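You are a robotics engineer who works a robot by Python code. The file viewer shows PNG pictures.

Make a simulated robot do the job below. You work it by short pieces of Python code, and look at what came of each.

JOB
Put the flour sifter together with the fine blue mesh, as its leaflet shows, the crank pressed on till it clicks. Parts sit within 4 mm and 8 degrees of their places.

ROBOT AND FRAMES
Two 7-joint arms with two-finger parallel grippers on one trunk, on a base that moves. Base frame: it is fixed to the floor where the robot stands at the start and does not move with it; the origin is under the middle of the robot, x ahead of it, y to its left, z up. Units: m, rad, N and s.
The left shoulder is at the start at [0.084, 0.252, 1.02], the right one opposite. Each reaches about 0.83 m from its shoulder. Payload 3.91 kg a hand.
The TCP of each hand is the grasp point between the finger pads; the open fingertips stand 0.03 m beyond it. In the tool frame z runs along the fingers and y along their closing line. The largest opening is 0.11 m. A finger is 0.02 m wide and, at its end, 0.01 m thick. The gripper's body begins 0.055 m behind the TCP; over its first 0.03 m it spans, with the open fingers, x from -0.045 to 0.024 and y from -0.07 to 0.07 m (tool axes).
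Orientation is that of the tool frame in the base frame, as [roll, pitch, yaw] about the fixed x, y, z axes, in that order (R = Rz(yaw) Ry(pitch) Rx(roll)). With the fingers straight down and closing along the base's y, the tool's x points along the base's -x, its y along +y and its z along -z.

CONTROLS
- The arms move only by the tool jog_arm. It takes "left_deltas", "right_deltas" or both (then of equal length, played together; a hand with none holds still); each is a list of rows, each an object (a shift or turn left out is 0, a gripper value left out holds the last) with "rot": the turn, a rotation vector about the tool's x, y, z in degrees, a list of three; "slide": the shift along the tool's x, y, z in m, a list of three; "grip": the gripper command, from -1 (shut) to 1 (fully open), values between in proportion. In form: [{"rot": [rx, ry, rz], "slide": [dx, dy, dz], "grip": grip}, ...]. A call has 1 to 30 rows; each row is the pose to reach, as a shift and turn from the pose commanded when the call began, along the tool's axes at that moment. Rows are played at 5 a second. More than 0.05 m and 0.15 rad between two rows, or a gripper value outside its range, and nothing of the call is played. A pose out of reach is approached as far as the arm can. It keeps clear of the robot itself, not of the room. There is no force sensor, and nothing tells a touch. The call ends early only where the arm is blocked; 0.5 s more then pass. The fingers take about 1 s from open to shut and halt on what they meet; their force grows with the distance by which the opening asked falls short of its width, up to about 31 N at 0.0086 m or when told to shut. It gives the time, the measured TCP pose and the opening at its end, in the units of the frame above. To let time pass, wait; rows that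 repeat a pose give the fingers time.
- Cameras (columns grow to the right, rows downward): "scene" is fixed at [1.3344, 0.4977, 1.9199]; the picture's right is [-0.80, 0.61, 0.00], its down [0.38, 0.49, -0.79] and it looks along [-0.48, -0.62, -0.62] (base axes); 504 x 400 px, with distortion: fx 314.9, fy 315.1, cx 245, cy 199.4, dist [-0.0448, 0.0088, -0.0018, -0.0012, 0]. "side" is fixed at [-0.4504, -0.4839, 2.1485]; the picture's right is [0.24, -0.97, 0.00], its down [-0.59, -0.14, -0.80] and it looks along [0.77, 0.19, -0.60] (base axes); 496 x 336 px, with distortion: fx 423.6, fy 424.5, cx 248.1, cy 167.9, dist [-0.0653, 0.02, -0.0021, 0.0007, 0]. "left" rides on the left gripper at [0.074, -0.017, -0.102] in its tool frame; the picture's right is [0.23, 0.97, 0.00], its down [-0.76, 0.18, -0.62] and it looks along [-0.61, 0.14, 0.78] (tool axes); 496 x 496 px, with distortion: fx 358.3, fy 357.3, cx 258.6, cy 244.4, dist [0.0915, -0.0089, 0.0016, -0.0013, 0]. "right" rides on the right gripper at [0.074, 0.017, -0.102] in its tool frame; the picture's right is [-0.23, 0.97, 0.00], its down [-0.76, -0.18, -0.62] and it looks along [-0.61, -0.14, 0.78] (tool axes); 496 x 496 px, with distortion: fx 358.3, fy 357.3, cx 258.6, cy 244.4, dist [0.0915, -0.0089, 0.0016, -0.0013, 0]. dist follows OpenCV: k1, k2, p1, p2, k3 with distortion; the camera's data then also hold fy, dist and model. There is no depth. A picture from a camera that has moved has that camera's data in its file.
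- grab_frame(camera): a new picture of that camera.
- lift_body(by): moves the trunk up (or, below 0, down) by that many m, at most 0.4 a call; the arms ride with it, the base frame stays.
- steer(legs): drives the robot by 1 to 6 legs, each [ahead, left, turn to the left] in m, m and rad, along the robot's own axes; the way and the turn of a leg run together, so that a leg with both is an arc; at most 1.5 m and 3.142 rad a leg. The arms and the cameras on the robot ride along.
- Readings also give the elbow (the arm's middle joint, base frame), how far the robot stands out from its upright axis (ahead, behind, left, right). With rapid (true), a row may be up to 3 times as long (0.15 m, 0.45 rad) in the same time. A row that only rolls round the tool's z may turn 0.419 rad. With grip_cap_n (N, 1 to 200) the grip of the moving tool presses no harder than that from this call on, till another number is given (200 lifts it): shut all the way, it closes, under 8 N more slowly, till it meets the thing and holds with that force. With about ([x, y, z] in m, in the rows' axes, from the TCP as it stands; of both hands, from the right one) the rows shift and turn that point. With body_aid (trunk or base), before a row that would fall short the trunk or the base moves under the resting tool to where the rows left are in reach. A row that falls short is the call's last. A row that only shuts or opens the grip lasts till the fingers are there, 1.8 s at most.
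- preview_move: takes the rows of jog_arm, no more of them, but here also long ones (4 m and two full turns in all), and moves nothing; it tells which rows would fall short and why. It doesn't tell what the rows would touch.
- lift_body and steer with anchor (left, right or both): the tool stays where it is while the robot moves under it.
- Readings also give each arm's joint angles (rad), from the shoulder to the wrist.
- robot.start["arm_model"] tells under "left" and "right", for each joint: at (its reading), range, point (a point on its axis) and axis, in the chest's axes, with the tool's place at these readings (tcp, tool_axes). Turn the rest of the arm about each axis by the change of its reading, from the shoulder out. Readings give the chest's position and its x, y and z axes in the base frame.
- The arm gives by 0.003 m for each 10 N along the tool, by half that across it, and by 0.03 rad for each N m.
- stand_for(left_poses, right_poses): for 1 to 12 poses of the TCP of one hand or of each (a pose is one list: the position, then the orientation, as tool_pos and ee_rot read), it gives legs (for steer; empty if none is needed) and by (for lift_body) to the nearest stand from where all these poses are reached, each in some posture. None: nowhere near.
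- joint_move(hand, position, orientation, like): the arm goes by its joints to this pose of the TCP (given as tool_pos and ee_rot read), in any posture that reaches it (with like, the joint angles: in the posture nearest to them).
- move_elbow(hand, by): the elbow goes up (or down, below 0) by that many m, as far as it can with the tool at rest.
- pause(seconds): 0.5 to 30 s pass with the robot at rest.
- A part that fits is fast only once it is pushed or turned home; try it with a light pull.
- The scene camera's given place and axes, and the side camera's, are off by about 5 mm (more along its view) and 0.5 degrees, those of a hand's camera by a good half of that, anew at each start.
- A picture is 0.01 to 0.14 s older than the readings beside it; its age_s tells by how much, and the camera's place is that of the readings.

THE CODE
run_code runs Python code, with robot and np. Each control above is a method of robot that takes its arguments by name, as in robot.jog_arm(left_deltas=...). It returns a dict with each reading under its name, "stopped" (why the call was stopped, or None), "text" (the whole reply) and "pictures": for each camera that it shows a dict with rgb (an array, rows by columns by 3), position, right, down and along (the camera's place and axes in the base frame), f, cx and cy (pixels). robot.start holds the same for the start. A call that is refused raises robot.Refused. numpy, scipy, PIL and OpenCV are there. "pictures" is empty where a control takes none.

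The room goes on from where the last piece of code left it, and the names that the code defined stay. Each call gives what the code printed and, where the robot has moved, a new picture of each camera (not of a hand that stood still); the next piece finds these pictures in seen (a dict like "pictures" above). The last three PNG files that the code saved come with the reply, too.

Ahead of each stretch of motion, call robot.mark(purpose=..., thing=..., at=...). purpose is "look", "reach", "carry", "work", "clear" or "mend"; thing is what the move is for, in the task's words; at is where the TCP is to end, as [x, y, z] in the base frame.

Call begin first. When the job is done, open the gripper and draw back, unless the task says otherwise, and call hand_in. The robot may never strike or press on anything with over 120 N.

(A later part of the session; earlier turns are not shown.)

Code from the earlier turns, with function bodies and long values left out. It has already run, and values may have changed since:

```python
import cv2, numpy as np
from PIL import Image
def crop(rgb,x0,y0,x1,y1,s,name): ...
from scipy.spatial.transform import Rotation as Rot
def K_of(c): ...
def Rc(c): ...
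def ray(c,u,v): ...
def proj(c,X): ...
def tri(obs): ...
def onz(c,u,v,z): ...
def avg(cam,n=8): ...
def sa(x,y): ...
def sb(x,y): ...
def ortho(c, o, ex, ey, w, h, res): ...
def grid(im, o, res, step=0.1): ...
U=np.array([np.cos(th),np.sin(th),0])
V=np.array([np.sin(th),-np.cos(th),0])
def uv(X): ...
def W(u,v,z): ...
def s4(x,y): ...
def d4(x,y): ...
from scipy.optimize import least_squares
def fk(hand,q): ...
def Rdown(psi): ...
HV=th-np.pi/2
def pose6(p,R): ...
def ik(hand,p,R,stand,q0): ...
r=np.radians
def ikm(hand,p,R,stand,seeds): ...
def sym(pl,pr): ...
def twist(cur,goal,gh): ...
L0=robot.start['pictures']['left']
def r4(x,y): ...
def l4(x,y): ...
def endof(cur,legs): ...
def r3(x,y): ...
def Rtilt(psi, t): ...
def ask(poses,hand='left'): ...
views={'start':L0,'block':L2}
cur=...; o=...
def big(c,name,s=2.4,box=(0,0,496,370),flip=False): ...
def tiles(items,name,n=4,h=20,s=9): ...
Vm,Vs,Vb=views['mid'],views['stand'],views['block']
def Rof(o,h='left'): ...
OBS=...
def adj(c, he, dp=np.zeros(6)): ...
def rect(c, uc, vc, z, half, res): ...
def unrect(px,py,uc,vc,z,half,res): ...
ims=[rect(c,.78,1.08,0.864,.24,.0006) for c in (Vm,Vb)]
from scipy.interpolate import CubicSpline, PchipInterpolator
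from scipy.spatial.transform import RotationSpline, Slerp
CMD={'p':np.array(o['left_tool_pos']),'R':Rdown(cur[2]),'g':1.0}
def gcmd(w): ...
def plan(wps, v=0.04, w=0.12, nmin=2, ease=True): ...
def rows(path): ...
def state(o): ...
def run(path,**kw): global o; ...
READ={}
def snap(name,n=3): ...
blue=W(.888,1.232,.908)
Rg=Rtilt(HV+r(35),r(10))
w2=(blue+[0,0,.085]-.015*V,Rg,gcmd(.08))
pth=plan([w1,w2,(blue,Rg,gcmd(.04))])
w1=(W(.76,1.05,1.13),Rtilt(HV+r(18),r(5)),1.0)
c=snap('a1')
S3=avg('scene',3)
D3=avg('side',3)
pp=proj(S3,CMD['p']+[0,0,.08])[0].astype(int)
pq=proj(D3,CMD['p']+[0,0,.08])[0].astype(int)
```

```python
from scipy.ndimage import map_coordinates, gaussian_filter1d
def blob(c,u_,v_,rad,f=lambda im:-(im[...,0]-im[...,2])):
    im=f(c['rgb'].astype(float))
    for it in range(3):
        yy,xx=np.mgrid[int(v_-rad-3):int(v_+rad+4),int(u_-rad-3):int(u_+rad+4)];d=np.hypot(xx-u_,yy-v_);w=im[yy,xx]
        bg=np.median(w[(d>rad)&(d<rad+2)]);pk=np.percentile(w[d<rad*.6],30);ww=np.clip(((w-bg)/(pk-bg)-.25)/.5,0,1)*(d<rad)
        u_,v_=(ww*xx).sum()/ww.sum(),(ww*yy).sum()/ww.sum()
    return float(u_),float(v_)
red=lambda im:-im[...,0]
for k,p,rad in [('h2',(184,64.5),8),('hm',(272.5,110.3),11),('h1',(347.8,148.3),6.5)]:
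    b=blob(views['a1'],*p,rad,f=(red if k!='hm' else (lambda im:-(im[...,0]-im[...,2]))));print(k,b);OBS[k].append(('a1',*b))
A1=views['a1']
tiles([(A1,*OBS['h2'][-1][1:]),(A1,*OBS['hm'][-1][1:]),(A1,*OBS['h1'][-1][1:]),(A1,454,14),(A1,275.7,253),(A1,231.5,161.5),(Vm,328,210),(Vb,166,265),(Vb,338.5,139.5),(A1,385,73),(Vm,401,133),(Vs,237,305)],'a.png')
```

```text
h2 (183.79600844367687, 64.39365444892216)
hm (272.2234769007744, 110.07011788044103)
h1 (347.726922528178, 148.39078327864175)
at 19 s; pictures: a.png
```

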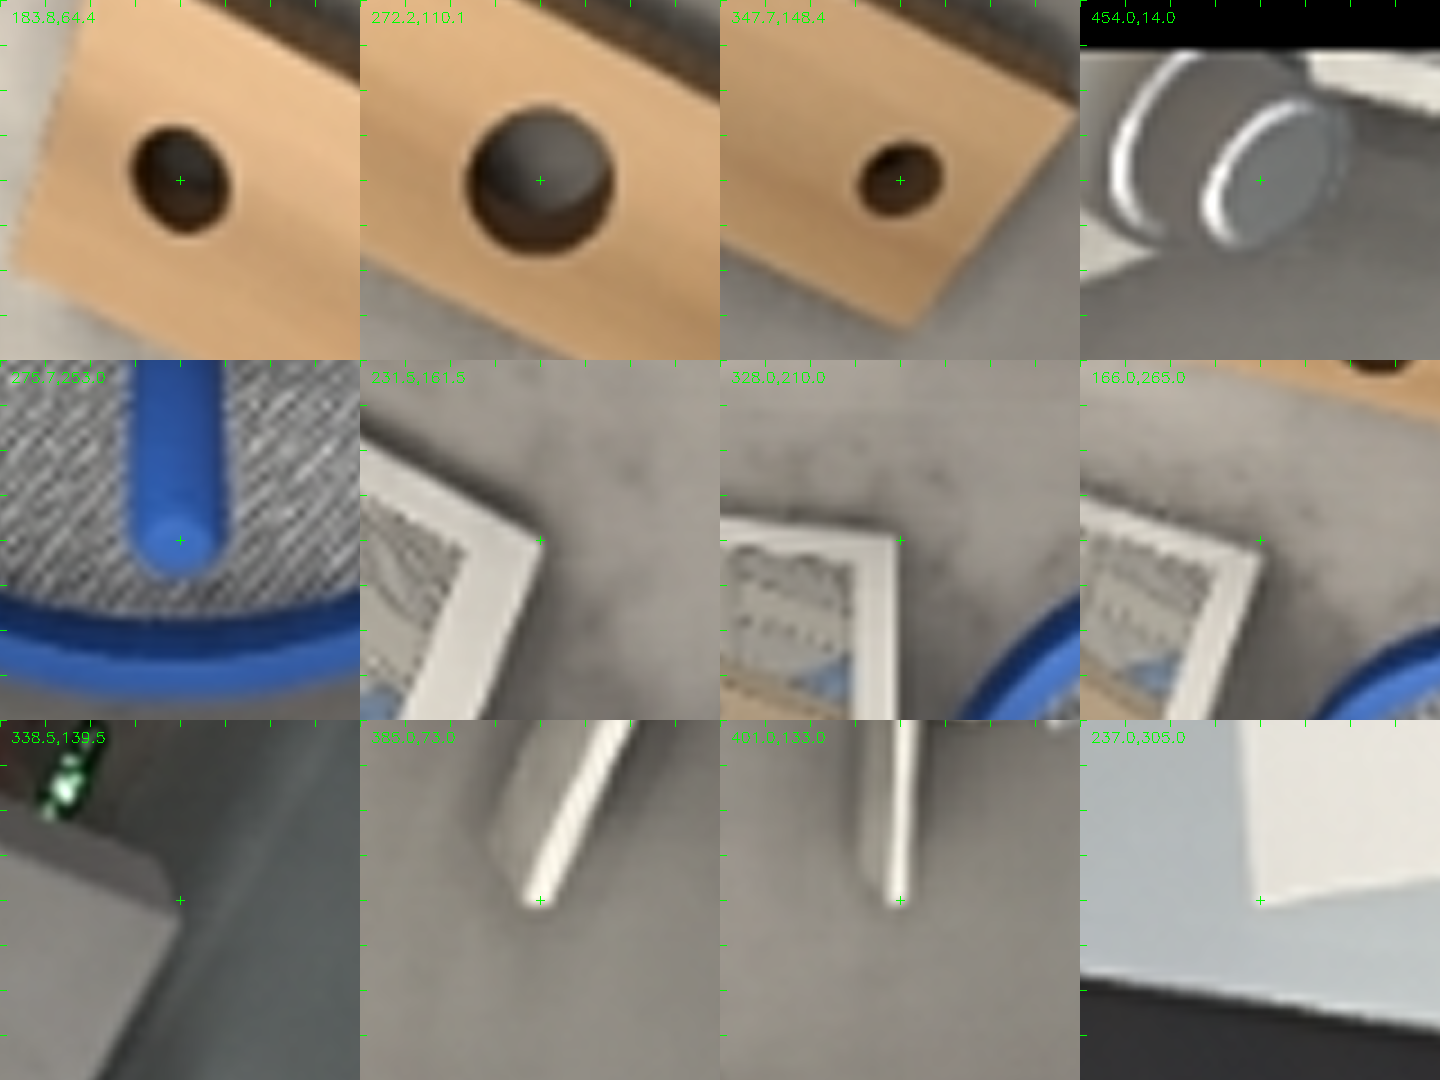

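```python
OBS['rotor'].append(('a1',455.6,13.2));OBS['blue']=[('a1',275.6,253.6),('mid',374.0,254.6)]
OBS['BL']=[('a1',231.9,161.4),('mid',327.7,209.6),('block',166.2,266.8)];OBS['bl1']=[('a1',384.7,73.6),('mid',400.6,133.6)]
HE=np.zeros(6);DP={}
def cam(n): return adj(views[n],HE,DP.get(n,np.zeros(6)))
gmask=np.full((496,496),255,np.uint8)
cv2.fillPoly(gmask,[np.array([[0,150],[30,150],[60,119],[100,124],[102,182],[28,281],[250,311],[400,338],[363,233],[385,190],[412,195],[440,232],[496,285],[496,496],[0,496]])],0)
def match_plane(names,o_,e1,e2,w,h,res,tag,hw=14,sr=10,thr=.88,maxn=150,excl=None):
    ims={};ms={}
    for n in names:
        c=cam(n);g=cv2.cvtColor(ortho(c,o_,e1,e2,w,h,res),cv2.COLOR_RGB2GRAY).astype(np.float32);ims[n]=cv2.GaussianBlur(g,(0,0),1.5)
        c2=dict(c);c2['rgb']=np.dstack([gmask]*3);m=(ortho(c2,o_,e1,e2,w,h,res)[...,0]>250)
        gx,gy=np.meshgrid(np.arange(m.shape[1]),np.arange(m.shape[0]));X=o_+gx[...,None]*res*e1+gy[...,None]*res*e2;Y=(X-c['position'])@Rc(c)
        m&=(Y[...,2]>0)&(np.hypot(Y[...,0],Y[...,1])<1.05*Y[...,2])
        ms[n]=cv2.erode(m.astype(np.uint8),np.ones((2*(hw+sr)+1,)*2,np.uint8),borderValue=0)
    cnt=0;taken=np.ones_like(ms[names[0]])
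    for i,n in enumerate(names[:-1]):
        other=np.max([ms[m] for m in names[i+1:]],0)
        pts=cv2.goodFeaturesToTrack(ims[n],maxn,0.01,22,mask=ms[n]&other&taken,blockSize=15)
        if pts is None: continue
        for x,y in pts[:,0].astype(int):
            t=ims[n][y-hw:y+hw+1,x-hw:x+hw+1];ob=[(n,*proj(cam(n),o_+x*res*e1+y*res*e2)[0])]
            for m in names[i+1:]:
                if not ms[m][y,x]: continue
                s_=cv2.matchTemplate(ims[m][y-hw-sr:y+hw+sr+1,x-hw-sr:x+hw+sr+1],t,cv2.TM_CCOEFF_NORMED);_,mx,_,(a,b)=cv2.minMaxLoc(s_)
                if mx<thr or a in(0,2*sr) or b in (0,2*sr): continue
                Hs=np.array([[s_[b,a-1]-2*mx+s_[b,a+1],(s_[b+1,a+1]+s_[b-1,a-1]-s_[b+1,a-1]-s_[b-1,a+1])/4],[0,s_[b-1,a]-2*mx+s_[b+1,a]]]);Hs[1,0]=Hs[0,1]
                if np.linalg.eigvalsh(-Hs)[0]<.006: continue
                d=-np.linalg.solve(Hs,[(s_[b,a+1]-s_[b,a-1])/2,(s_[b+1,a]-s_[b-1,a])/2])
                ob.append((m,*proj(cam(m),o_+(x+a+d[0]-sr)*res*e1+(y+b+d[1]-sr)*res*e2)[0]))
            if len(ob)>1: OBS['%s%d'%(tag,cnt)]=ob;cnt+=1;cv2.circle(taken,(int(x),int(y)),20,0,-1)
    print(tag,cnt,{n:sum(any(a[0]==n for a in OBS[k]) for k in OBS if k.startswith(tag)) for n in names})
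PT={}
def und(n,u_,v_): return cv2.undistortPoints(np.array([[[u_,v_]]],float),K_of(views[n]),np.array(views[n]['dist'],float))[0,0]
def BA(verbose=True,st=.0005,sr=.001):
    global HE,DP,COV
    ks=[k for k in OBS if len(OBS[k])>1];vs=sorted({a[0] for k in ks for a in OBS[k]})
    X0=np.array([tri([(cam(a),b,c) for a,b,c in OBS[k]])[0] for k in ks])
    pi=np.array([i for i,k in enumerate(ks) for a in OBS[k]]);vi=np.array([vs.index(a[0]) for k in ks for a in OBS[k]]);xy=np.array([und(*a) for k in ks for a in OBS[k]])
    P0=np.array([views[n]['position'] for n in vs]);R0_=np.array([Rc(views[n]) for n in vs]);nv=len(vs)
    def f(x):
        he=x[:6]*1e-3;dp=x[6:6+6*nv].reshape(-1,6)*1e-3;X=X0+x[6+6*nv:].reshape(-1,3)*1e-3
        Pc=P0+np.einsum('nij,nj->ni',R0_,he[:3]+dp[:,:3]);Rr=R0_@Rot.from_rotvec(he[3:]+dp[:,3:]).as_matrix()
        Y=np.einsum('ni,nij->nj',X[pi]-Pc[vi],Rr[vi]);e=(Y[:,:2]/Y[:,2:]-xy)*358/.3
        e=e/(1+(e**2).sum(1,keepdims=True)/4)**.4
        return np.r_[e.ravel(),he[:3]/.0025,he[3:]/.004,(dp[:,:3]/st).ravel(),(dp[:,3:]/sr).ravel()]
    x0=np.r_[HE*1e3,np.concatenate([DP.get(n,np.zeros(6)) for n in vs])*1e3,np.zeros(X0.size)]
    s=least_squares(f,x0,max_nfev=25);x=s.x;HE=x[:6]*1e-3
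    for i,n in enumerate(vs): DP[n]=x[6+6*i:12+6*i]*1e-3
    for i,k in enumerate(ks): PT[k]=X0[i]+x[6+6*nv+3*i:9+6*nv+3*i]*1e-3
    COV=np.linalg.inv(s.jac.T@s.jac);sd=np.sqrt(np.diag(COV))
    if verbose:
        print('HE mm/mrad',(HE*1e3).round(2),'sd',sd[:6].round(2),'median res px',np.median(np.abs(s.fun[:2*len(pi)]))*.3)
        for n in vs: print(' ',n,(DP[n]*1e3).round(2))
        for i,k in enumerate(ks):
            if not k.startswith('_'): print(k,uv(PT[k]),sd[6+6*nv+3*i:9+6*nv+3*i].round(2),[np.linalg.norm(proj(cam(a),PT[k])[0]-[b,c]).round(2) for a,b,c in OBS[k]])
BA(False)
LBL=PT['BL'];print(uv(LBL))
eyl=W(0,0.49,0.872);eyl/=np.linalg.norm(eyl)
match_plane(['mid','stand','a1','block'],LBL+.31*eyl+.01*U,-U,-eyl,.44,.32,.0006,'_L',sr=14)
match_plane(['mid','a1','block','stand'],W(1.0,1.3,.864),-U,-V,.7,.55,.0007,'_T',thr=.9)
BA()
Lp=np.array([PT[k] for k in PT if k.startswith('_T')]);print('table z',np.percentile(Lp[:,2],[10,25,50,75,90]))
```

```text
[0.7933 1.1705 0.8762]
_L 70 {'mid': 66, 'stand': 52, 'a1': 21, 'block': 16}
_T 18 {'mid': 13, 'a1': 13, 'block': 14, 'stand': 1}
HE mm/mrad [ 1.2   0.41  0.1  -1.72 -0.12 -0.65] sd [1.62 1.87 2.14 2.08 1.93 2.23] median res px 0.026980948436586067
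  a1 [ 0.04 -0.05 -0.04 -0.07  0.24 -0.44]
  block [-0.09  0.28  0.05 -0.53 -0.42  0.14]
  mid [ 0.1  -0.44 -0.15  1.07  0.25  0.25]
  stand [-0.01  0.23  0.14 -0.57 -0.08  0.01]
pinL [0.5276 1.058  1.0562] [1.49 1.56 2.88] [np.float64(0.1), np.float64(0.07)]
hub [0.6521 1.0676 0.888 ] [1.7  1.94 3.43] [np.float64(0.08), np.float64(0.09)]
knob [0.6111 1.1155 0.9104] [1.71 1.79 3.12] [np.float64(0.16), np.float64(0.24), np.float64(0.87)]
rotor [0.8469 0.9643 0.9577] [1.56 1.6  2.76] [np.float64(0.16), np.float64(0.01), np.float64(0.08)]
yel [0.6495 0.9487 0.917 ] [1.52 1.55 3.22] [np.float64(0.27), np.float64(0.37)]
h2 [0.7121 1.1061 0.8806] [1.7  1.8  3.16] [np.float64(0.08), np.float64(0.01), np.float64(0.04)]
hm [0.8003 1.0983 0.8809] [1.83 1.78 3.13] [np.float64(0.07), np.float64(0.05), np.float64(0.06)]
h1 [0.889  1.0915 0.8801] [1.94 1.8  3.06] [np.float64(0.07), np.float64(0.08), np.float64(0.09)]
blue [0.8751 1.209  0.9441] [18.72 11.04 22.17] [np.float64(0.15), np.float64(0.62)]
BL [0.7942 1.1707 0.8766] [2.07 2.05 3.42] [np.float64(0.11), np.float64(0.05), np.float64(0.24)]
bl1 [0.8647 1.0188 0.8888] [1.98 1.67 3.7 ] [np.float64(0.11), np.float64(0.19)]
table z [0.866  0.8692 0.8774 0.881  0.8859]
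at 19 s; pictures: none, as the robot has not moved
```

```python
def nominal():
    ts=[];Rs=[]
    for oo,c in ((robot.start,L0),):
        R_=Rof(oo);ts.append(R_.T@(c['position']-np.array(oo['left_tool_pos'])));Rs.append(R_.T@Rc(c))
    for n,(p,R_,pc,Rc_,w_) in READ.items():
        ts.append(R_.T@(views[n]['position']-p));Rs.append(R_.T@Rc(views[n]))
    return np.array(ts),Rot.from_matrix(Rs)
ts,Rs=nominal();print(ts,Rs.mean().as_matrix().T)
TC=np.array([.074,-.017,-.102]);RCT=Rs.mean().as_matrix()
def toolcam(c=None,he=None):
    c2=dict(c if c is not None else A1);c2['position']=TC;c2['right'],c2['down'],c2['along']=RCT.T;return adj(c2,HE if he is None else he)
tc=toolcam()
for y in(-.055,.055):
    for x in (-.01,-.007,0,.007,.01): print(y,x,proj(tc,[x,y,.03])[0].round(1))
tiles([(A1,92,130),(A1,96,176),(A1,388,196),(A1,368,231),(Vs,92,130),(Vs,96,176),(Vs,388,196),(Vs,368,231),(Vb,92,130),(Vb,96,176),(Vb,388,196),(Vb,368,231)],'a.png')
```

```text
[[ 0.0726 -0.0172 -0.1024]
 [ 0.0741 -0.0174 -0.1025]
 [ 0.0732 -0.0162 -0.1029]] [[ 0.2271  0.9739  0.0002]
 [-0.7619  0.1778 -0.6229]
 [-0.6066  0.1414  0.7823]]
-0.055 -0.01 [118.3 181.8]
-0.055 -0.007 [118.2 175.3]
-0.055 0 [117.9 159.6]
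-0.055 0.007 [117.5 142.8]
-0.055 0.01 [117.3 135.3]
0.055 -0.01 [368.2 231.1]
0.055 -0.007 [371.  225.9]
0.055 0 [377.8 213.3]
0.055 0.007 [385.  199.9]
0.055 0.01 [388.3 193.9]
at 19 s; pictures: a.png
```

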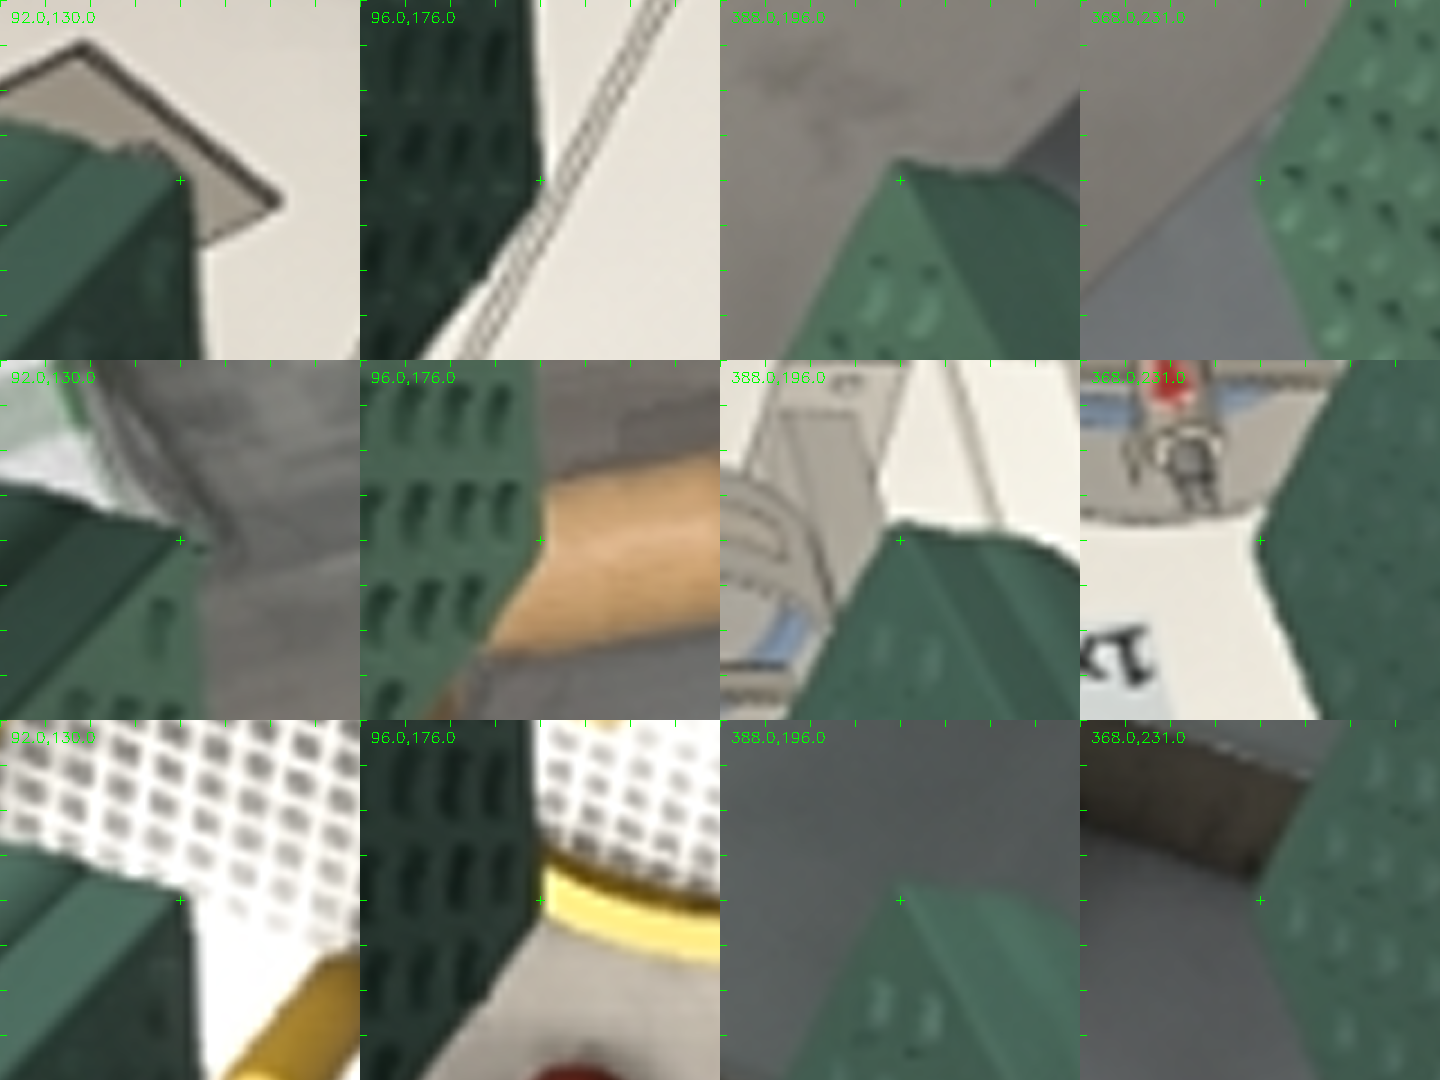

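```python
FING=[((1,-1),(93.0,129.2)),((-1,-1),(96.6,178.2)),((1,1),(387.6,193.5)),((-1,1),(367.3,231.4))]
fxy=np.array([und('a1',*p) for s_,p in FING]);fs=np.array([s_ for s_,p in FING])
def BA(verbose=True,st=.0005,sr=.001):
    global HE,DP,COV,FP
    ks=[k for k in OBS if len(OBS[k])>1];vs=sorted({a[0] for k in ks for a in OBS[k]})
    X0=np.array([tri([(cam(a),b,c) for a,b,c in OBS[k]])[0] for k in ks])
    pi=np.array([i for i,k in enumerate(ks) for a in OBS[k]]);vi=np.array([vs.index(a[0]) for k in ks for a in OBS[k]]);xy=np.array([und(*a) for k in ks for a in OBS[k]])
    P0=np.array([views[n]['position'] for n in vs]);R0_=np.array([Rc(views[n]) for n in vs]);nv=len(vs);n0=6+6*nv;n1=n0+X0.size
    def f(x):
        he=x[:6]*1e-3;dp=x[6:n0].reshape(-1,6)*1e-3;X=X0+x[n0:n1].reshape(-1,3)*1e-3;fp=x[n1:]*1e-3
        Pc=P0+np.einsum('nij,nj->ni',R0_,he[:3]+dp[:,:3]);Rr=R0_@Rot.from_rotvec(he[3:]+dp[:,3:]).as_matrix()
        Y=np.einsum('ni,nij->nj',X[pi]-Pc[vi],Rr[vi]);e=(Y[:,:2]/Y[:,2:]-xy)*358/.25
        e=e/(1+(e**2).sum(1,keepdims=True)/4)**.4
        F=np.c_[fs[:,0]*(.01+fp[0]),fs[:,1]*(.055+fp[1]),np.full(4,.03+fp[2])]
        Y=(F-(TC+RCT@he[:3]))@(RCT@Rot.from_rotvec(he[3:]).as_matrix());ef=(Y[:,:2]/Y[:,2:]-fxy)*358/.5
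        return np.r_[e.ravel(),he[:3]/[.003,.003,.007],he[3:]/.005,(dp[:,:3]/st).ravel(),(dp[:,3:]/sr).ravel(),fp/[.001,.0007,.0007],ef.ravel()]
    x0=np.r_[HE*1e3,np.concatenate([DP.get(n,np.zeros(6)) for n in vs])*1e3,np.zeros(X0.size),0,0,0]
    s=least_squares(f,x0,max_nfev=30);x=s.x;HE=x[:6]*1e-3;FP=x[n1:]
    for i,n in enumerate(vs): DP[n]=x[6+6*i:12+6*i]*1e-3
    for i,k in enumerate(ks): PT[k]=X0[i]+x[n0+3*i:n0+3+3*i]*1e-3
    COV=np.linalg.inv(s.jac.T@s.jac);sd=np.sqrt(np.diag(COV))
    if verbose:
        print('HE mm/mrad',(HE*1e3).round(2),'sd',sd[:6].round(2),'tool axes',(RCT@HE[:3]*1e3).round(2),'finger',FP.round(2),(s.fun[-8:]*.5).round(2),'cost',round(s.cost,1))
        for n in vs: print(' ',n,(DP[n]*1e3).round(2))
        for i,k in enumerate(ks):
            if not k.startswith('_'): print(k,uv(PT[k]),sd[n0+3*i:n0+3+3*i].round(2),[round(float(np.linalg.norm(proj(cam(a),PT[k])[0]-[b,c])),2) for a,b,c in OBS[k]])
del OBS['blue']
BA()
Lp=np.array([PT[k] for k in PT if k.startswith('_T')]);print('table z',np.sort(Lp[:,2]))
```

```text
HE mm/mrad [ 4.85  0.15  8.34  0.22  1.81 -1.06] sd [0.35 0.58 1.57 1.91 1.89 1.24] tool axes [-4.07  5.93  6.44] finger [-0.29  0.99  0.  ] [ 0.32 -0.01 -0.12 -0.22  0.06  0.08 -0.15  0.31] cost 33.4
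  a1 [-0.45 -0.15  0.61 -0.37 -0.25 -0.88]
  block [-0.27  0.45  0.02 -0.95 -0.91  0.41]
  mid [ 0.1  -0.53 -0.84  1.3   0.47  0.41]
  stand [ 0.34 -0.1  -0.01  0.3   0.58 -0.42]
pinL [0.5317 1.0628 1.0468] [0.7  0.97 2.06] [0.0, 0.0]
hub [0.6574 1.0715 0.8787] [1.16 1.31 2.58] [0.04, 0.04]
knob [0.6161 1.12   0.9005] [1.12 1.15 2.36] [0.15, 0.23, 0.97]
rotor [0.8527 0.9671 0.9501] [1.03 0.79 1.82] [0.36, 0.07, 0.11]
yel [0.6546 0.952  0.9082] [0.97 0.97 2.33] [0.19, 0.24]
h2 [0.7177 1.1097 0.8717] [1.19 1.1  2.31] [0.04, 0.08, 0.05]
hm [0.8062 1.1017 0.8724] [1.32 1.03 2.25] [0.08, 0.05, 0.05]
h1 [0.8951 1.0945 0.8719] [1.44 1.   2.17] [0.11, 0.13, 0.11]
BL [0.8002 1.1745 0.8676] [1.54 1.31 2.55] [0.1, 0.08, 0.2]
bl1 [0.8703 1.0215 0.8816] [1.54 0.9  2.83] [0.12, 0.24]
table z [0.8523 0.8524 0.859  0.8604 0.8606 0.8609 0.8616 0.8639 0.8682 0.8685
 0.8714 0.872  0.872  0.8724 0.8763 0.8764 0.8796 0.8901]
at 19 s; pictures: none, as the robot has not moved
```

```python
def edges(c,ctr,rad,a0,a1,chan,sign,delta=.003,step=4,ax=None,mask=gmask,thr=3):
    # radial edge search on a level circle; angle 0 = far side from the camera; sign>0: rises outward
    im=cv2.GaussianBlur(chan(c['rgb'].astype(float)),(0,0),.6);d=np.array(ctr)-c['position'];b=np.arctan2(d[1],d[0]);out=[]
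    for a in np.radians(np.arange(a0,a1+.1,step))+b:
        e=np.array([np.cos(a),np.sin(a),0]);s=np.linspace(-delta,delta,61);p=proj(c,np.array(ctr)+(rad+s)[:,None]*e)
        if p.min()<2 or p.max()>493: continue
        if mask is not None and mask[p[:,1].round().astype(int),p[:,0].round().astype(int)].min()==0: continue
        g=np.gradient(map_coordinates(im,[p[:,1],p[:,0]],order=3,prefilter=True))/np.linalg.norm(np.gradient(p,axis=0),axis=1)*sign
        g=gaussian_filter1d(g,1.5);i=g.argmax()
        if 1<i<59 and g[i]>thr:
            k=i+(g[i-1]-g[i+1])/(2*(g[i-1]-2*g[i]+g[i+1]));out.append([np.interp(k,np.arange(61),p[:,0]),np.interp(k,np.arange(61),p[:,1])])
    return np.array(out).reshape(-1,2)
def rays(c,p):
    q=cv2.undistortPoints(np.array(p,float)[None],K_of(c),np.array(c['dist'],float))[0];return np.c_[q,np.ones(len(q))]@Rc(c).T
def circ_res(c,d,ctr,rad):
    X=c['position']+d*((ctr[2]-c['position'][2])/d[:,2])[:,None];return np.hypot(*(X-ctr)[:,:2].T)-rad
def fitcircles(x0,model,specs,deltas=(.004,.002,.0015),prior=None):
    # model(x)->{name:(centre,radius)}; specs: (cam,name,a0,a1,chan,sign[,mask])
    x=np.array(x0,float)
    for dl in deltas:
        m=model(x);E=[edges(s[0],*m[s[1]],s[2],s[3],s[4],s[5],dl,mask=(s[6] if len(s)>6 else gmask)) for s in specs];Dr=[rays(s[0],e) if len(e) else None for s,e in zip(specs,E)]
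        def f(x):
            m=model(x);return np.concatenate([circ_res(s[0],d,*m[s[1]])*1e3 for s,d in zip(specs,Dr) if d is not None]+([prior(x)] if prior else []))
        sol=least_squares(f,x,loss='soft_l1',f_scale=.2,x_scale=1e-3);x=sol.x
    print('n',[len(e) for e in E],'median mm',np.median(np.abs(sol.fun)).round(3));return x,E
def overlay(c,circs=(),pts=(),box=(0,0,496,370),s=3,cross=()):
    x0,y0,x1,y1=box;im=cv2.resize(np.ascontiguousarray(c['rgb'][y0:y1,x0:x1]),None,fx=s,fy=s,interpolation=cv2.INTER_CUBIC);a=np.radians(np.arange(0,360,4))
    T=lambda p:(int(round((p[0]-x0+.5)*s-.5)),int(round((p[1]-y0+.5)*s-.5)))
    for ctr,rad in circs:
        for p in proj(c,np.array(ctr)+rad*np.c_[np.cos(a),np.sin(a),0*a])[::(1 if rad>.02 else 4)]:
            if abs(p).max()<2000: cv2.circle(im,T(p),1,(0,255,0),-1)
    for e in pts:
        for p in e: cv2.circle(im,T(p),1,(255,0,255),-1)
    for X in cross: cv2.drawMarker(im,T(proj(c,X)[0]),(255,255,0),cv2.MARKER_CROSS,11,1)
    return im
blueness=lambda im:im[...,2]-im[...,0];gray=lambda im:im.mean(2)
mb=lambda x:{'ot':(W(x[0],x[1],x[2]),x[3]),'it':(W(x[0],x[1],x[2]),x[4]),'ob':(W(x[0],x[1],x[5]),x[3])}
sp=[]
for n in('a1','mid','block'):
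    c=cam(n);sp+=[(c,'ot',-85,85,blueness,-1),(c,'it',100,260,blueness,1),(c,'ob',110,250,blueness,-1)]
xb,E=fitcircles([.896,1.232,.872,.069,.06,.86],mb,sp,(.006,.003,.002));print('blue',xb)
m=mb(xb);ims=[overlay(cam('a1'),m.values(),E[:3],(205,170,345,290),6,cross=[W(xb[0],xb[1],.9082)])]
yel=lambda im:im[...,0]-im[...,2]
sp=[]
for n in('mid','block'):
    c=cam(n);sp+=[(c,'ot',-85,85,yel,-1),(c,'it',100,260,yel,1),(c,'ob',110,250,yel,-1)]
xy_,E=fitcircles([.6546,.952,.872,.069,.06,.86],mb,sp,(.005,.003,.002));print('yellow',xy_)
Image.fromarray(ims[0]).save('a.png')
mr=lambda x:{'o':(W(x[0],x[1],x[2]),x[3]),'i':(W(x[0],x[1],x[2]),x[4]),'l':(W(x[0],x[1],x[5]),x[6])}
sp=[(cam('stand'),'i',-180,180,gray,1),(cam('stand'),'o',-180,180,gray,-1),(cam('mid'),'i',-100,100,gray,1),(cam('mid'),'o',100,260,gray,-1),(cam('stand'),'l',-90,90,gray,-1),(cam('mid'),'l',-90,90,gray,-1)]
xr,E=fitcircles([.4435,1.063,1.03,.0735,.070,.965,.06],mr,sp,(.003,.002,.0015,.0015));print('rim',xr)
Image.fromarray(overlay(cam('stand'),mr(xr).values(),[E[0],E[1],E[4]],(110,0,360,140),6)).save('b.png')
Image.fromarray(overlay(cam('mid'),mr(xr).values(),[E[2],E[3],E[5]],(0,80,200,240),6)).save('c.png')
```

```text
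n [43, 41, 31, 20, 25, 19, 3, 41, 25] median mm 0.065
blue [0.895  1.2343 0.873  0.0699 0.0624 0.8601]
n [42, 36, 21, 9, 17, 35] median mm 0.155
yellow [0.6539 0.9509 0.8639 0.0715 0.0628 0.8692]
n [14, 20, 11, 10, 27, 3] median mm 0.0
rim [0.4381 1.072  1.0107 0.0774 0.0738 0.9384 0.0646]
at 19 s; pictures: a.png, b.png, c.png
```

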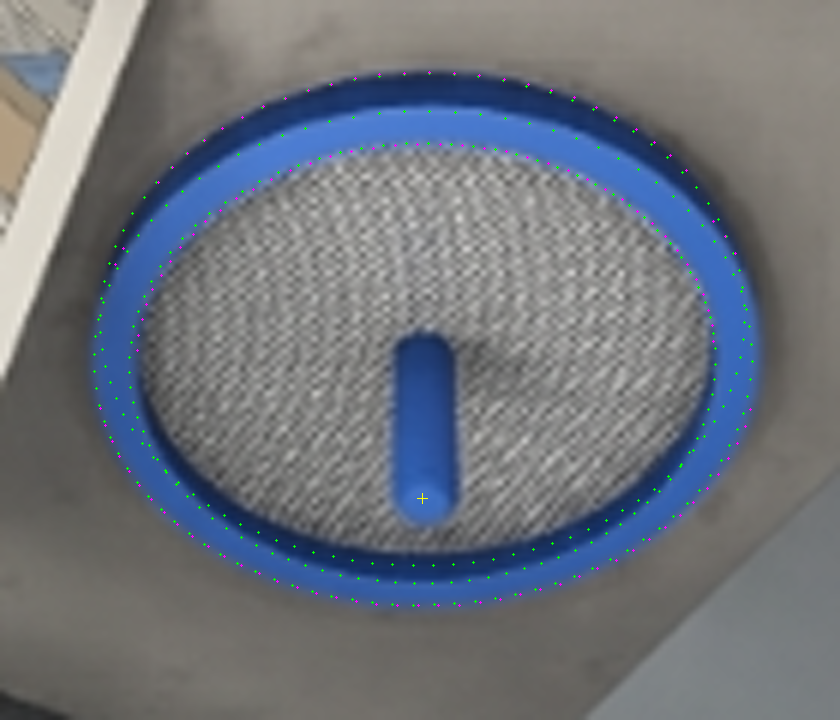

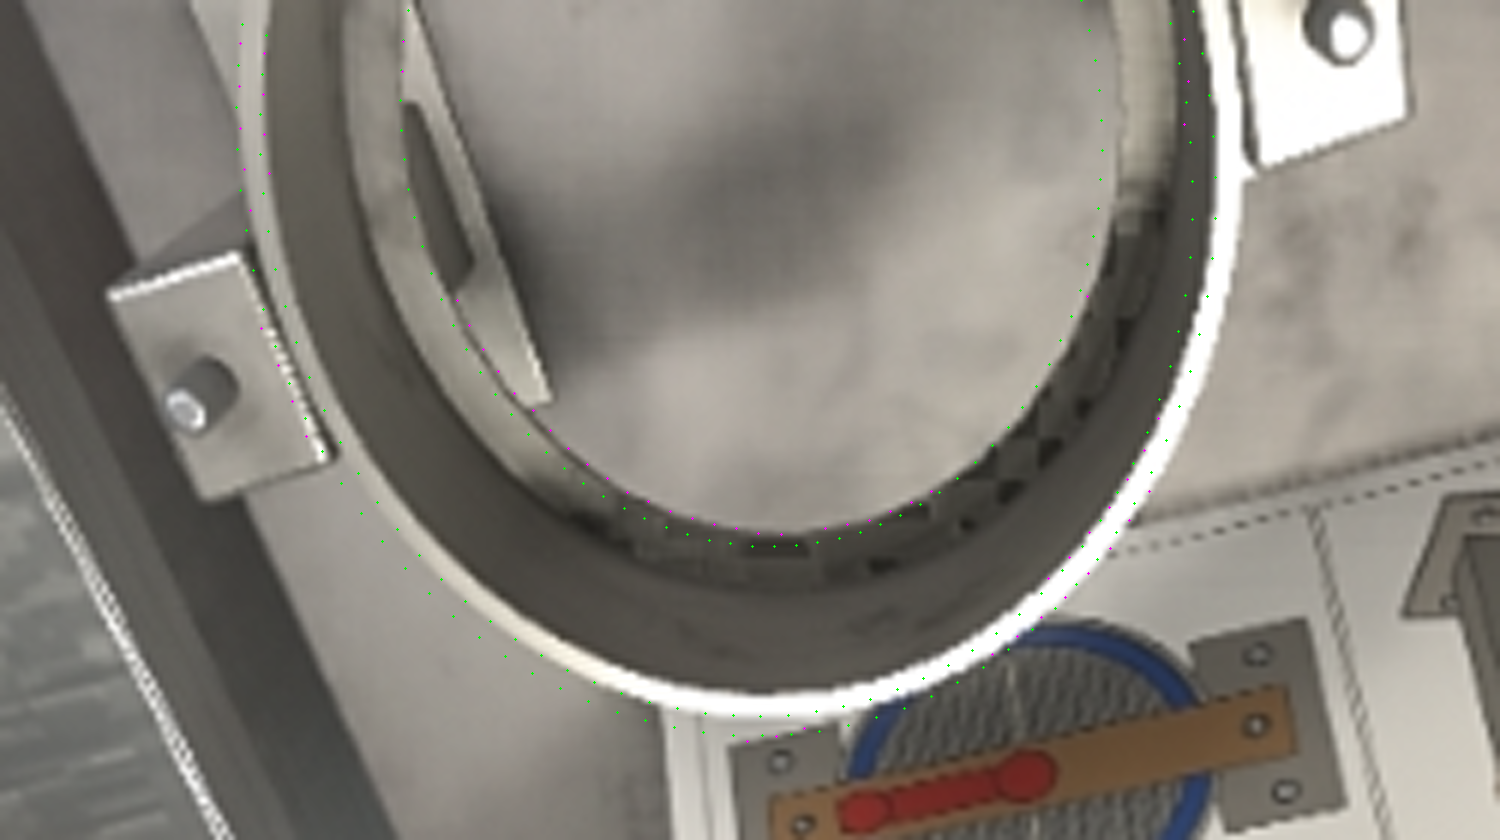

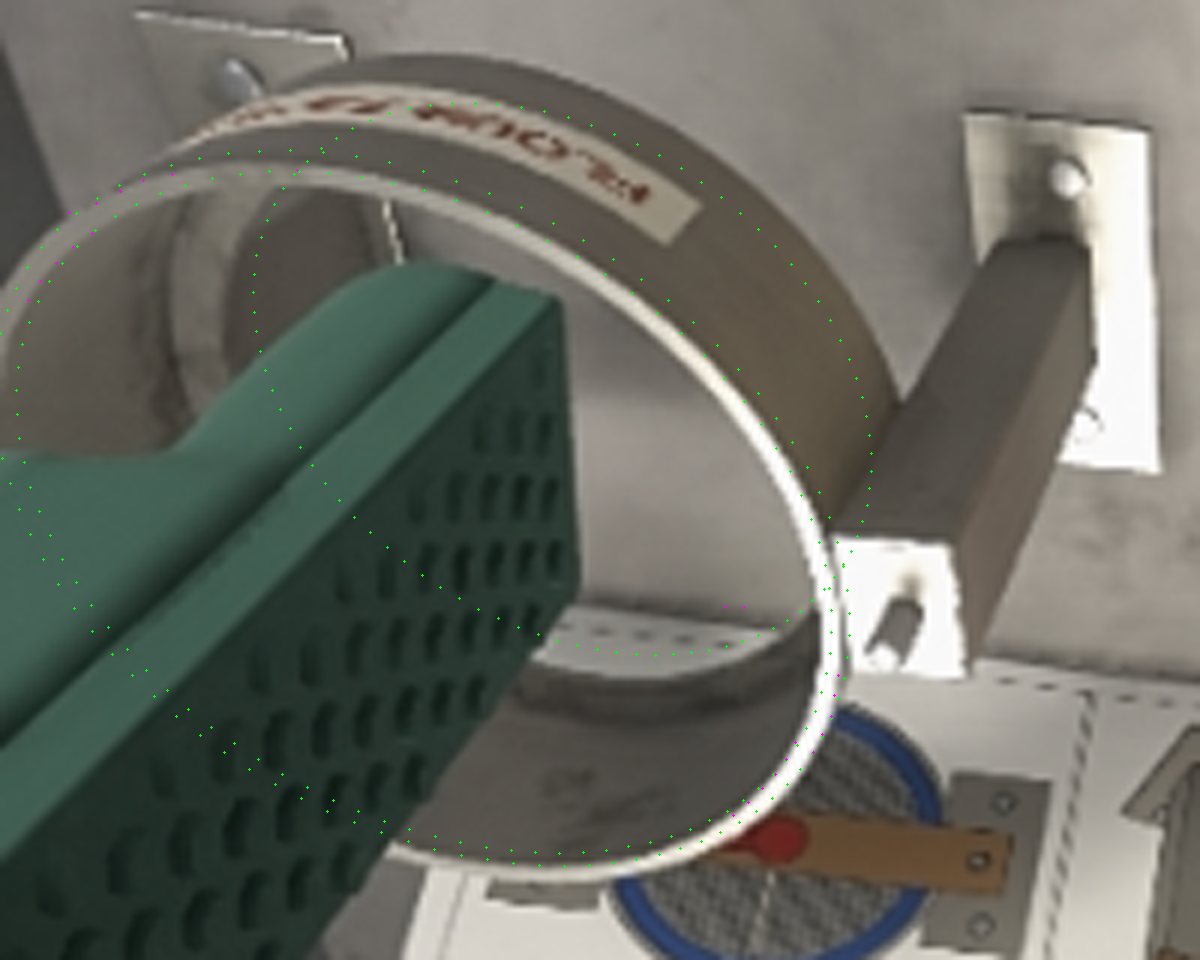

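```python
def px(pts,x0,y0,s): return (np.array(pts,float)+.5)/s-.5+[x0,y0]
man=[('stand','i',px([(265,100),(300,330),(420,545),(600,665),(760,692),(1000,630),(1150,440),(1212,200),(1205,50)],110,0,6)),
('stand','o',px([(241,100),(400,555),(600,688),(760,718),(1010,655),(1172,455),(1240,220)],110,0,6)),
('mid','i',px([(15,340),(100,225),(280,185),(500,235),(700,385),(800,550),(815,660),(750,795),(550,862)],0,80,6)),
('mid','o',px([(280,165),(510,215),(720,375),(840,650),(760,815),(560,882)],0,80,6)),
('stand','l',px([(402,50),(460,300),(600,480),(780,532),(1000,440),(1115,150)],110,0,6)),('mid','l',px([(560,672),(640,678),(740,652),(800,620),(225,300)],0,80,6)),
('stand','w',px([(345,60),(400,310),(560,510),(780,595),(1050,490),(1175,150)],110,0,6)),('mid','w',px([(600,720),(700,710),(170,290)],0,80,6))]
mr=lambda x:{'o':(W(x[0],x[1],x[2]),x[3]),'i':(W(x[0],x[1],x[2]),x[4]),'l':(W(x[0],x[1],x[5]),x[6]),'w':(W(x[0],x[1],x[7]),x[4])}
def manfit(x0,model,man):
    s=least_squares(lambda x:np.concatenate([circ_res(cam(n),rays(cam(n),p),*model(x)[k])*1e3 for n,k,p in man]),x0,loss='soft_l1',f_scale=.5,x_scale=1e-3);print('rms',s.fun.std().round(2));return s.x
xr=manfit([.4435,1.063,1.03,.0735,.070,.965,.06,.97],mr,man);print(xr)
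sp=[(cam('stand'),'i',-180,180,gray,1),(cam('stand'),'o',-180,180,gray,-1),(cam('mid'),'i',-180,180,gray,1),(cam('mid'),'o',-180,180,gray,-1),(cam('stand'),'l',-90,90,gray,-1),(cam('mid'),'l',-90,90,gray,-1)]
x7=xr[7];xr,E=fitcircles(xr,mr,sp,(.002,.0015),prior=lambda x:[(x[7]-x7)*1e3]);print('rim',xr)
Image.fromarray(overlay(cam('stand'),mr(xr).values(),[E[0],E[1],E[4]],(110,0,360,140),6)).save('b.png')
Image.fromarray(overlay(cam('mid'),mr(xr).values(),[E[2],E[3],E[5]],(0,80,200,240),6)).save('c.png')
pr=onz(cam('stand'),140.5,68.0,PT['pinL'][2]);print('pinR',uv(pr),'mid',uv((pr+PT['pinL'])/2),np.linalg.norm(pr-PT['pinL']),np.linalg.norm(PT['h1']-PT['h2']))
```

```text
rms 0.0
[0.4427 1.0688 1.0238 0.0766 0.0731 0.9569 0.0644 0.961 ]
n [12, 18, 8, 8, 12, 6] median mm 0.0
rim [0.4655 1.0459 1.0803 0.076  0.0732 0.959  0.0889 0.961 ]
pinR [0.3545 1.0687 1.0468] mid [0.4431 1.0657 1.0468] 0.17728404209690693 0.1780340600041622
at 19 s; pictures: b.png, c.png
```

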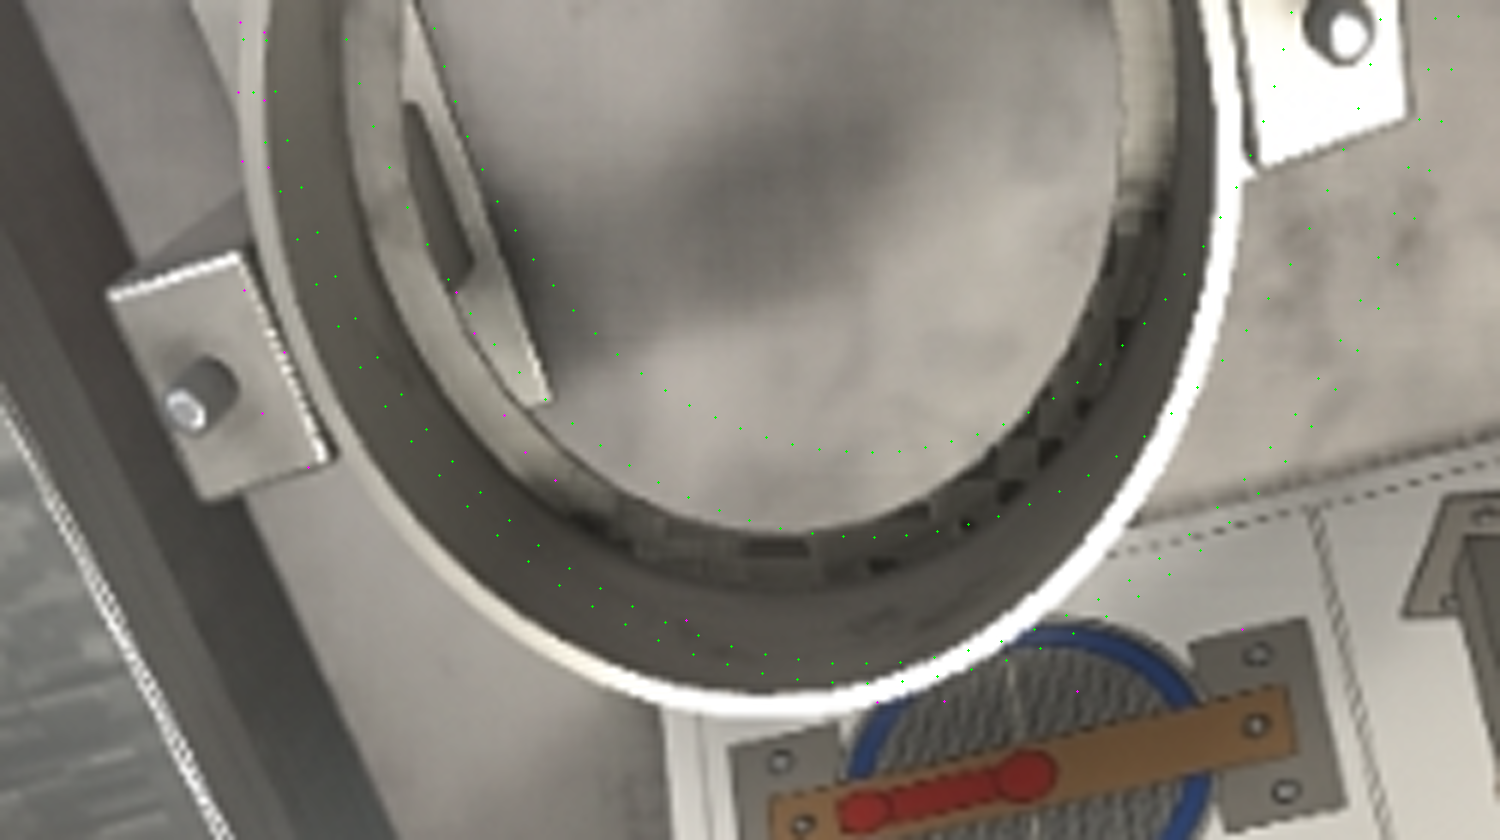

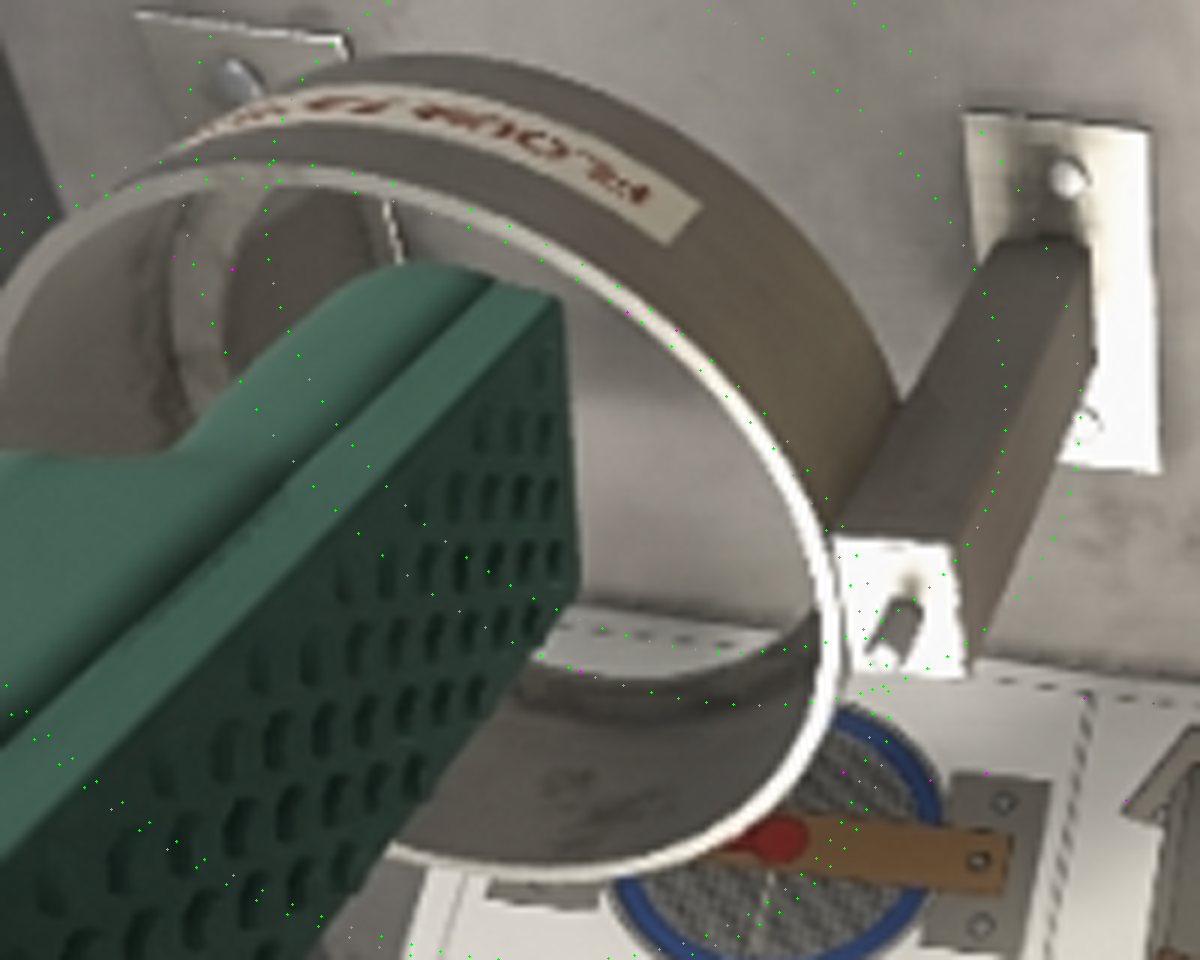

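```python
xr=manfit([.4435,1.063,1.03,.0735,.070,.965,.06,.97],mr,man);print(xr)
for n,k,p in man: print(n,k,(circ_res(cam(n),rays(cam(n),p),*mr(xr)[k])*1e3).round(2))
Image.fromarray(overlay(cam('stand'),mr(xr).values(),[],(110,0,360,140),6)).save('b.png')
Image.fromarray(overlay(cam('mid'),mr(xr).values(),[],(0,80,200,240),6)).save('c.png')
```

```text
rms 0.0
[0.4427 1.0688 1.0238 0.0766 0.0731 0.9569 0.0644 0.961 ]
stand i [0.]
stand o [0.]
mid i [0.]
mid o [0.]
stand l [0.]
mid l [0.]
stand w [0.]
mid w [0.]
at 19 s; pictures: b.png, c.png
```

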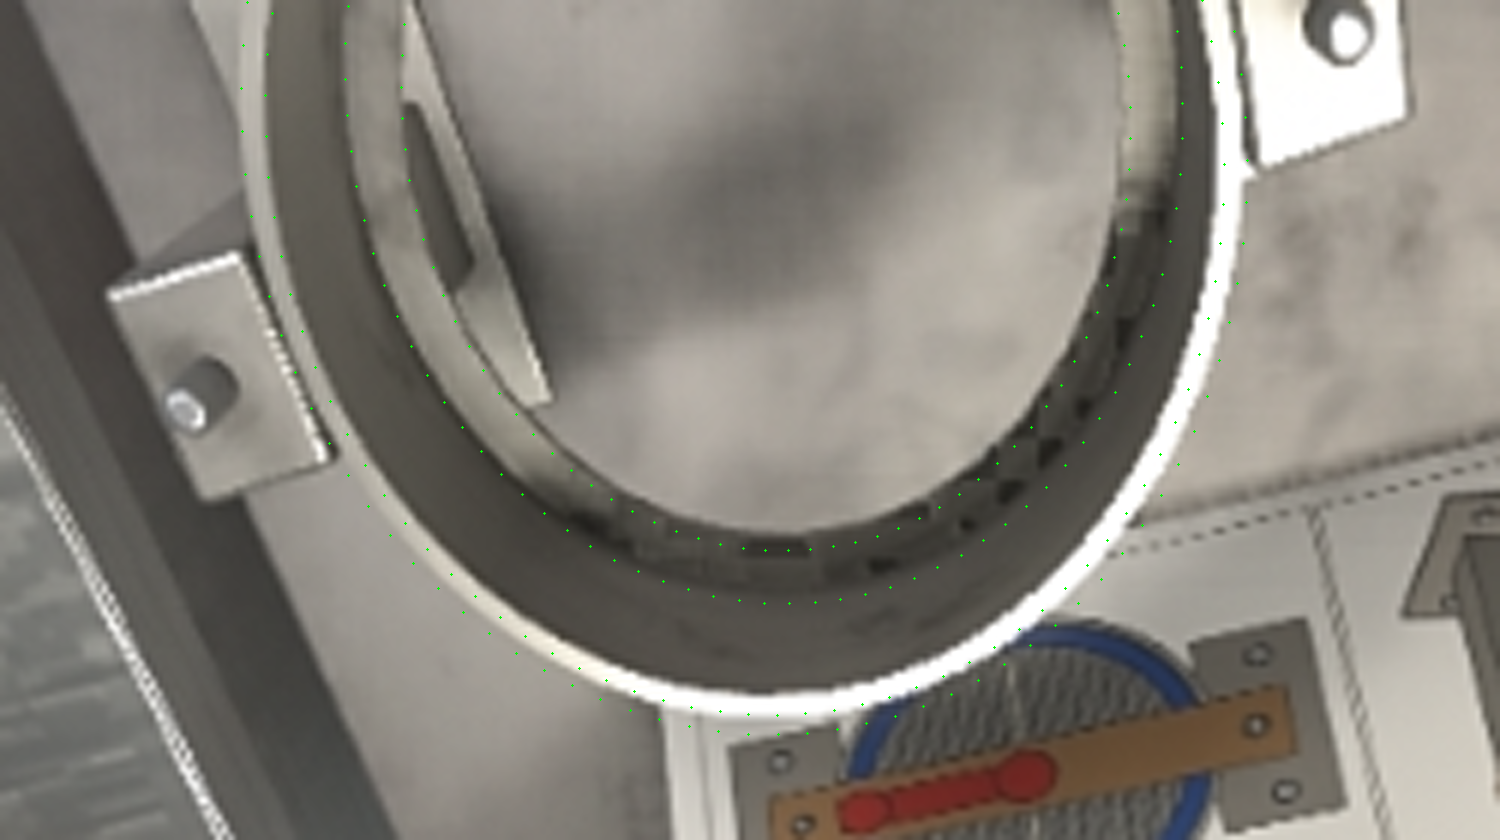

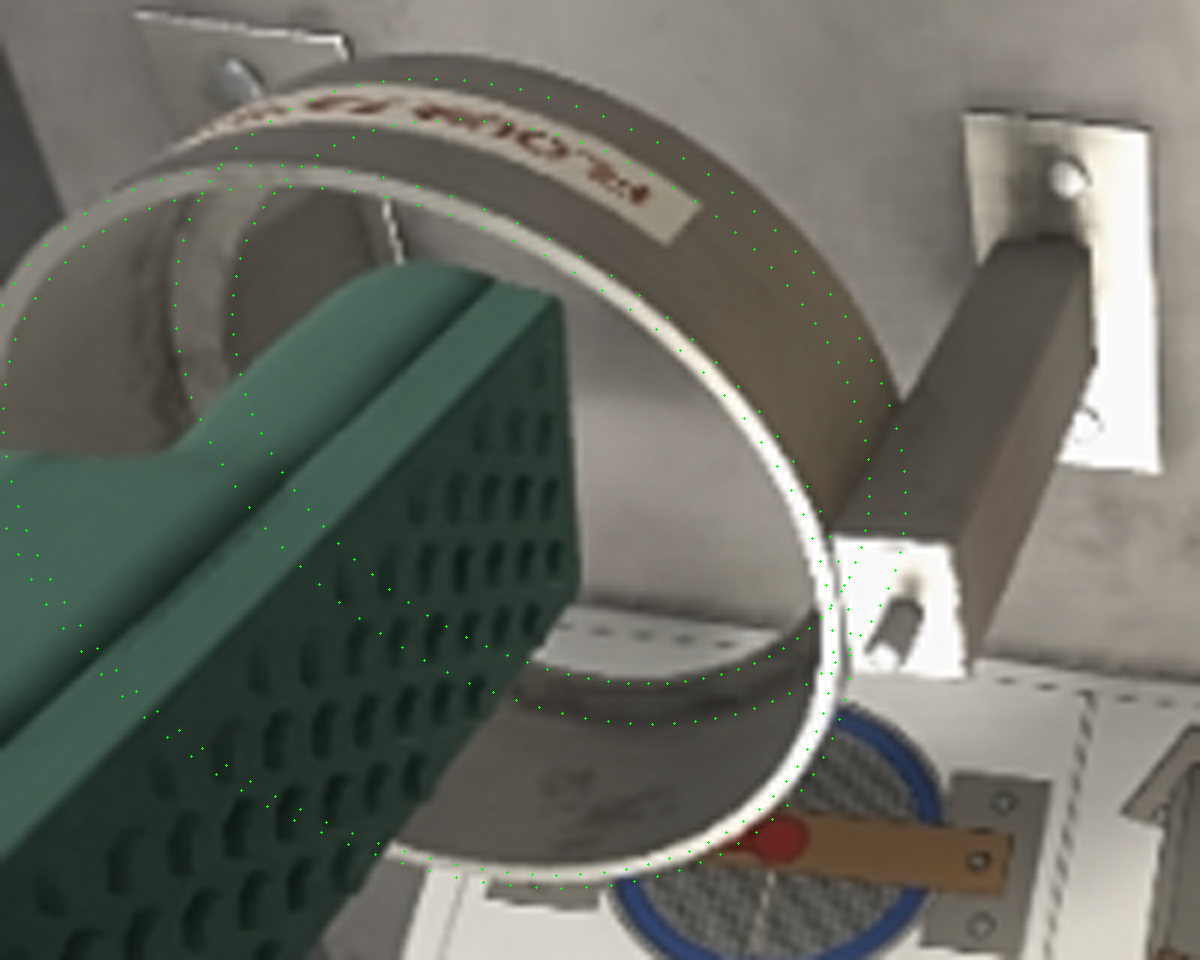

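```python
def rays(c,p):
    q=cv2.undistortPoints(np.array(p,float).reshape(-1,1,2),K_of(c),np.array(c['dist'],float)).reshape(-1,2);return np.c_[q,np.ones(len(q))]@Rc(c).T
xr=manfit([.4435,1.063,1.03,.0735,.070,.965,.06,.97],mr,man);print(xr)
sp=[(cam('stand'),'i',-180,180,gray,1),(cam('stand'),'o',-180,180,gray,-1),(cam('mid'),'i',-180,180,gray,1),(cam('mid'),'o',-180,180,gray,-1),(cam('stand'),'l',-90,90,gray,-1),(cam('mid'),'l',-90,90,gray,-1)]
x7=xr[7];xr,E=fitcircles(xr,mr,sp,(.002,.0015),prior=lambda x:[(x[7]-x7)*1e3]);print('rim',xr)
Image.fromarray(overlay(cam('stand'),mr(xr).values(),[E[0],E[1],E[4]],(110,0,360,140),6)).save('b.png')
sp=[]
for n in('a1','mid','block'):
    c=cam(n);sp+=[(c,'ot',-85,85,blueness,-1),(c,'it',100,260,blueness,1),(c,'ob',110,250,blueness,-1)]
xb,E=fitcircles([.895,1.234,.872,.069,.062,.86],mb,sp,(.003,.002));print('blue',xb)
sp=[]
for n in('mid','block'):
    c=cam(n);sp+=[(c,'ot',-85,85,yel,-1),(c,'it',100,260,yel,1),(c,'ob',110,250,yel,-1)]
xy_,E=fitcircles([.6546,.952,.872,.069,.06,.86],mb,sp,(.003,.002));print('yellow',xy_)
oo,d=ray(cam('a1'),275.6,253.6);B=W(xb[0],xb[1],0);t=((B-oo)[:2]@d[:2])/(d[:2]@d[:2]);print('blue post top',uv(oo+t*d))
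```

```text
rms 0.93
[0.4425 1.0665 1.0265 0.0756 0.0715 0.9632 0.062  0.9655]
n [55, 53, 59, 57, 37, 14] median mm 0.125
rim [0.4431 1.0658 1.0274 0.0753 0.0715 0.9624 0.0625 0.9655]
n [43, 41, 30, 20, 25, 22, 3, 41, 24] median mm 0.13
blue [0.8956 1.2338 0.8726 0.0707 0.0618 0.8617]
n [43, 41, 22, 19, 41, 36] median mm 0.11
yellow [0.6547 0.9515 0.8711 0.0711 0.0619 0.8699]
blue post top [0.8957 1.2338 0.9099]
at 19 s; pictures: b.png
```

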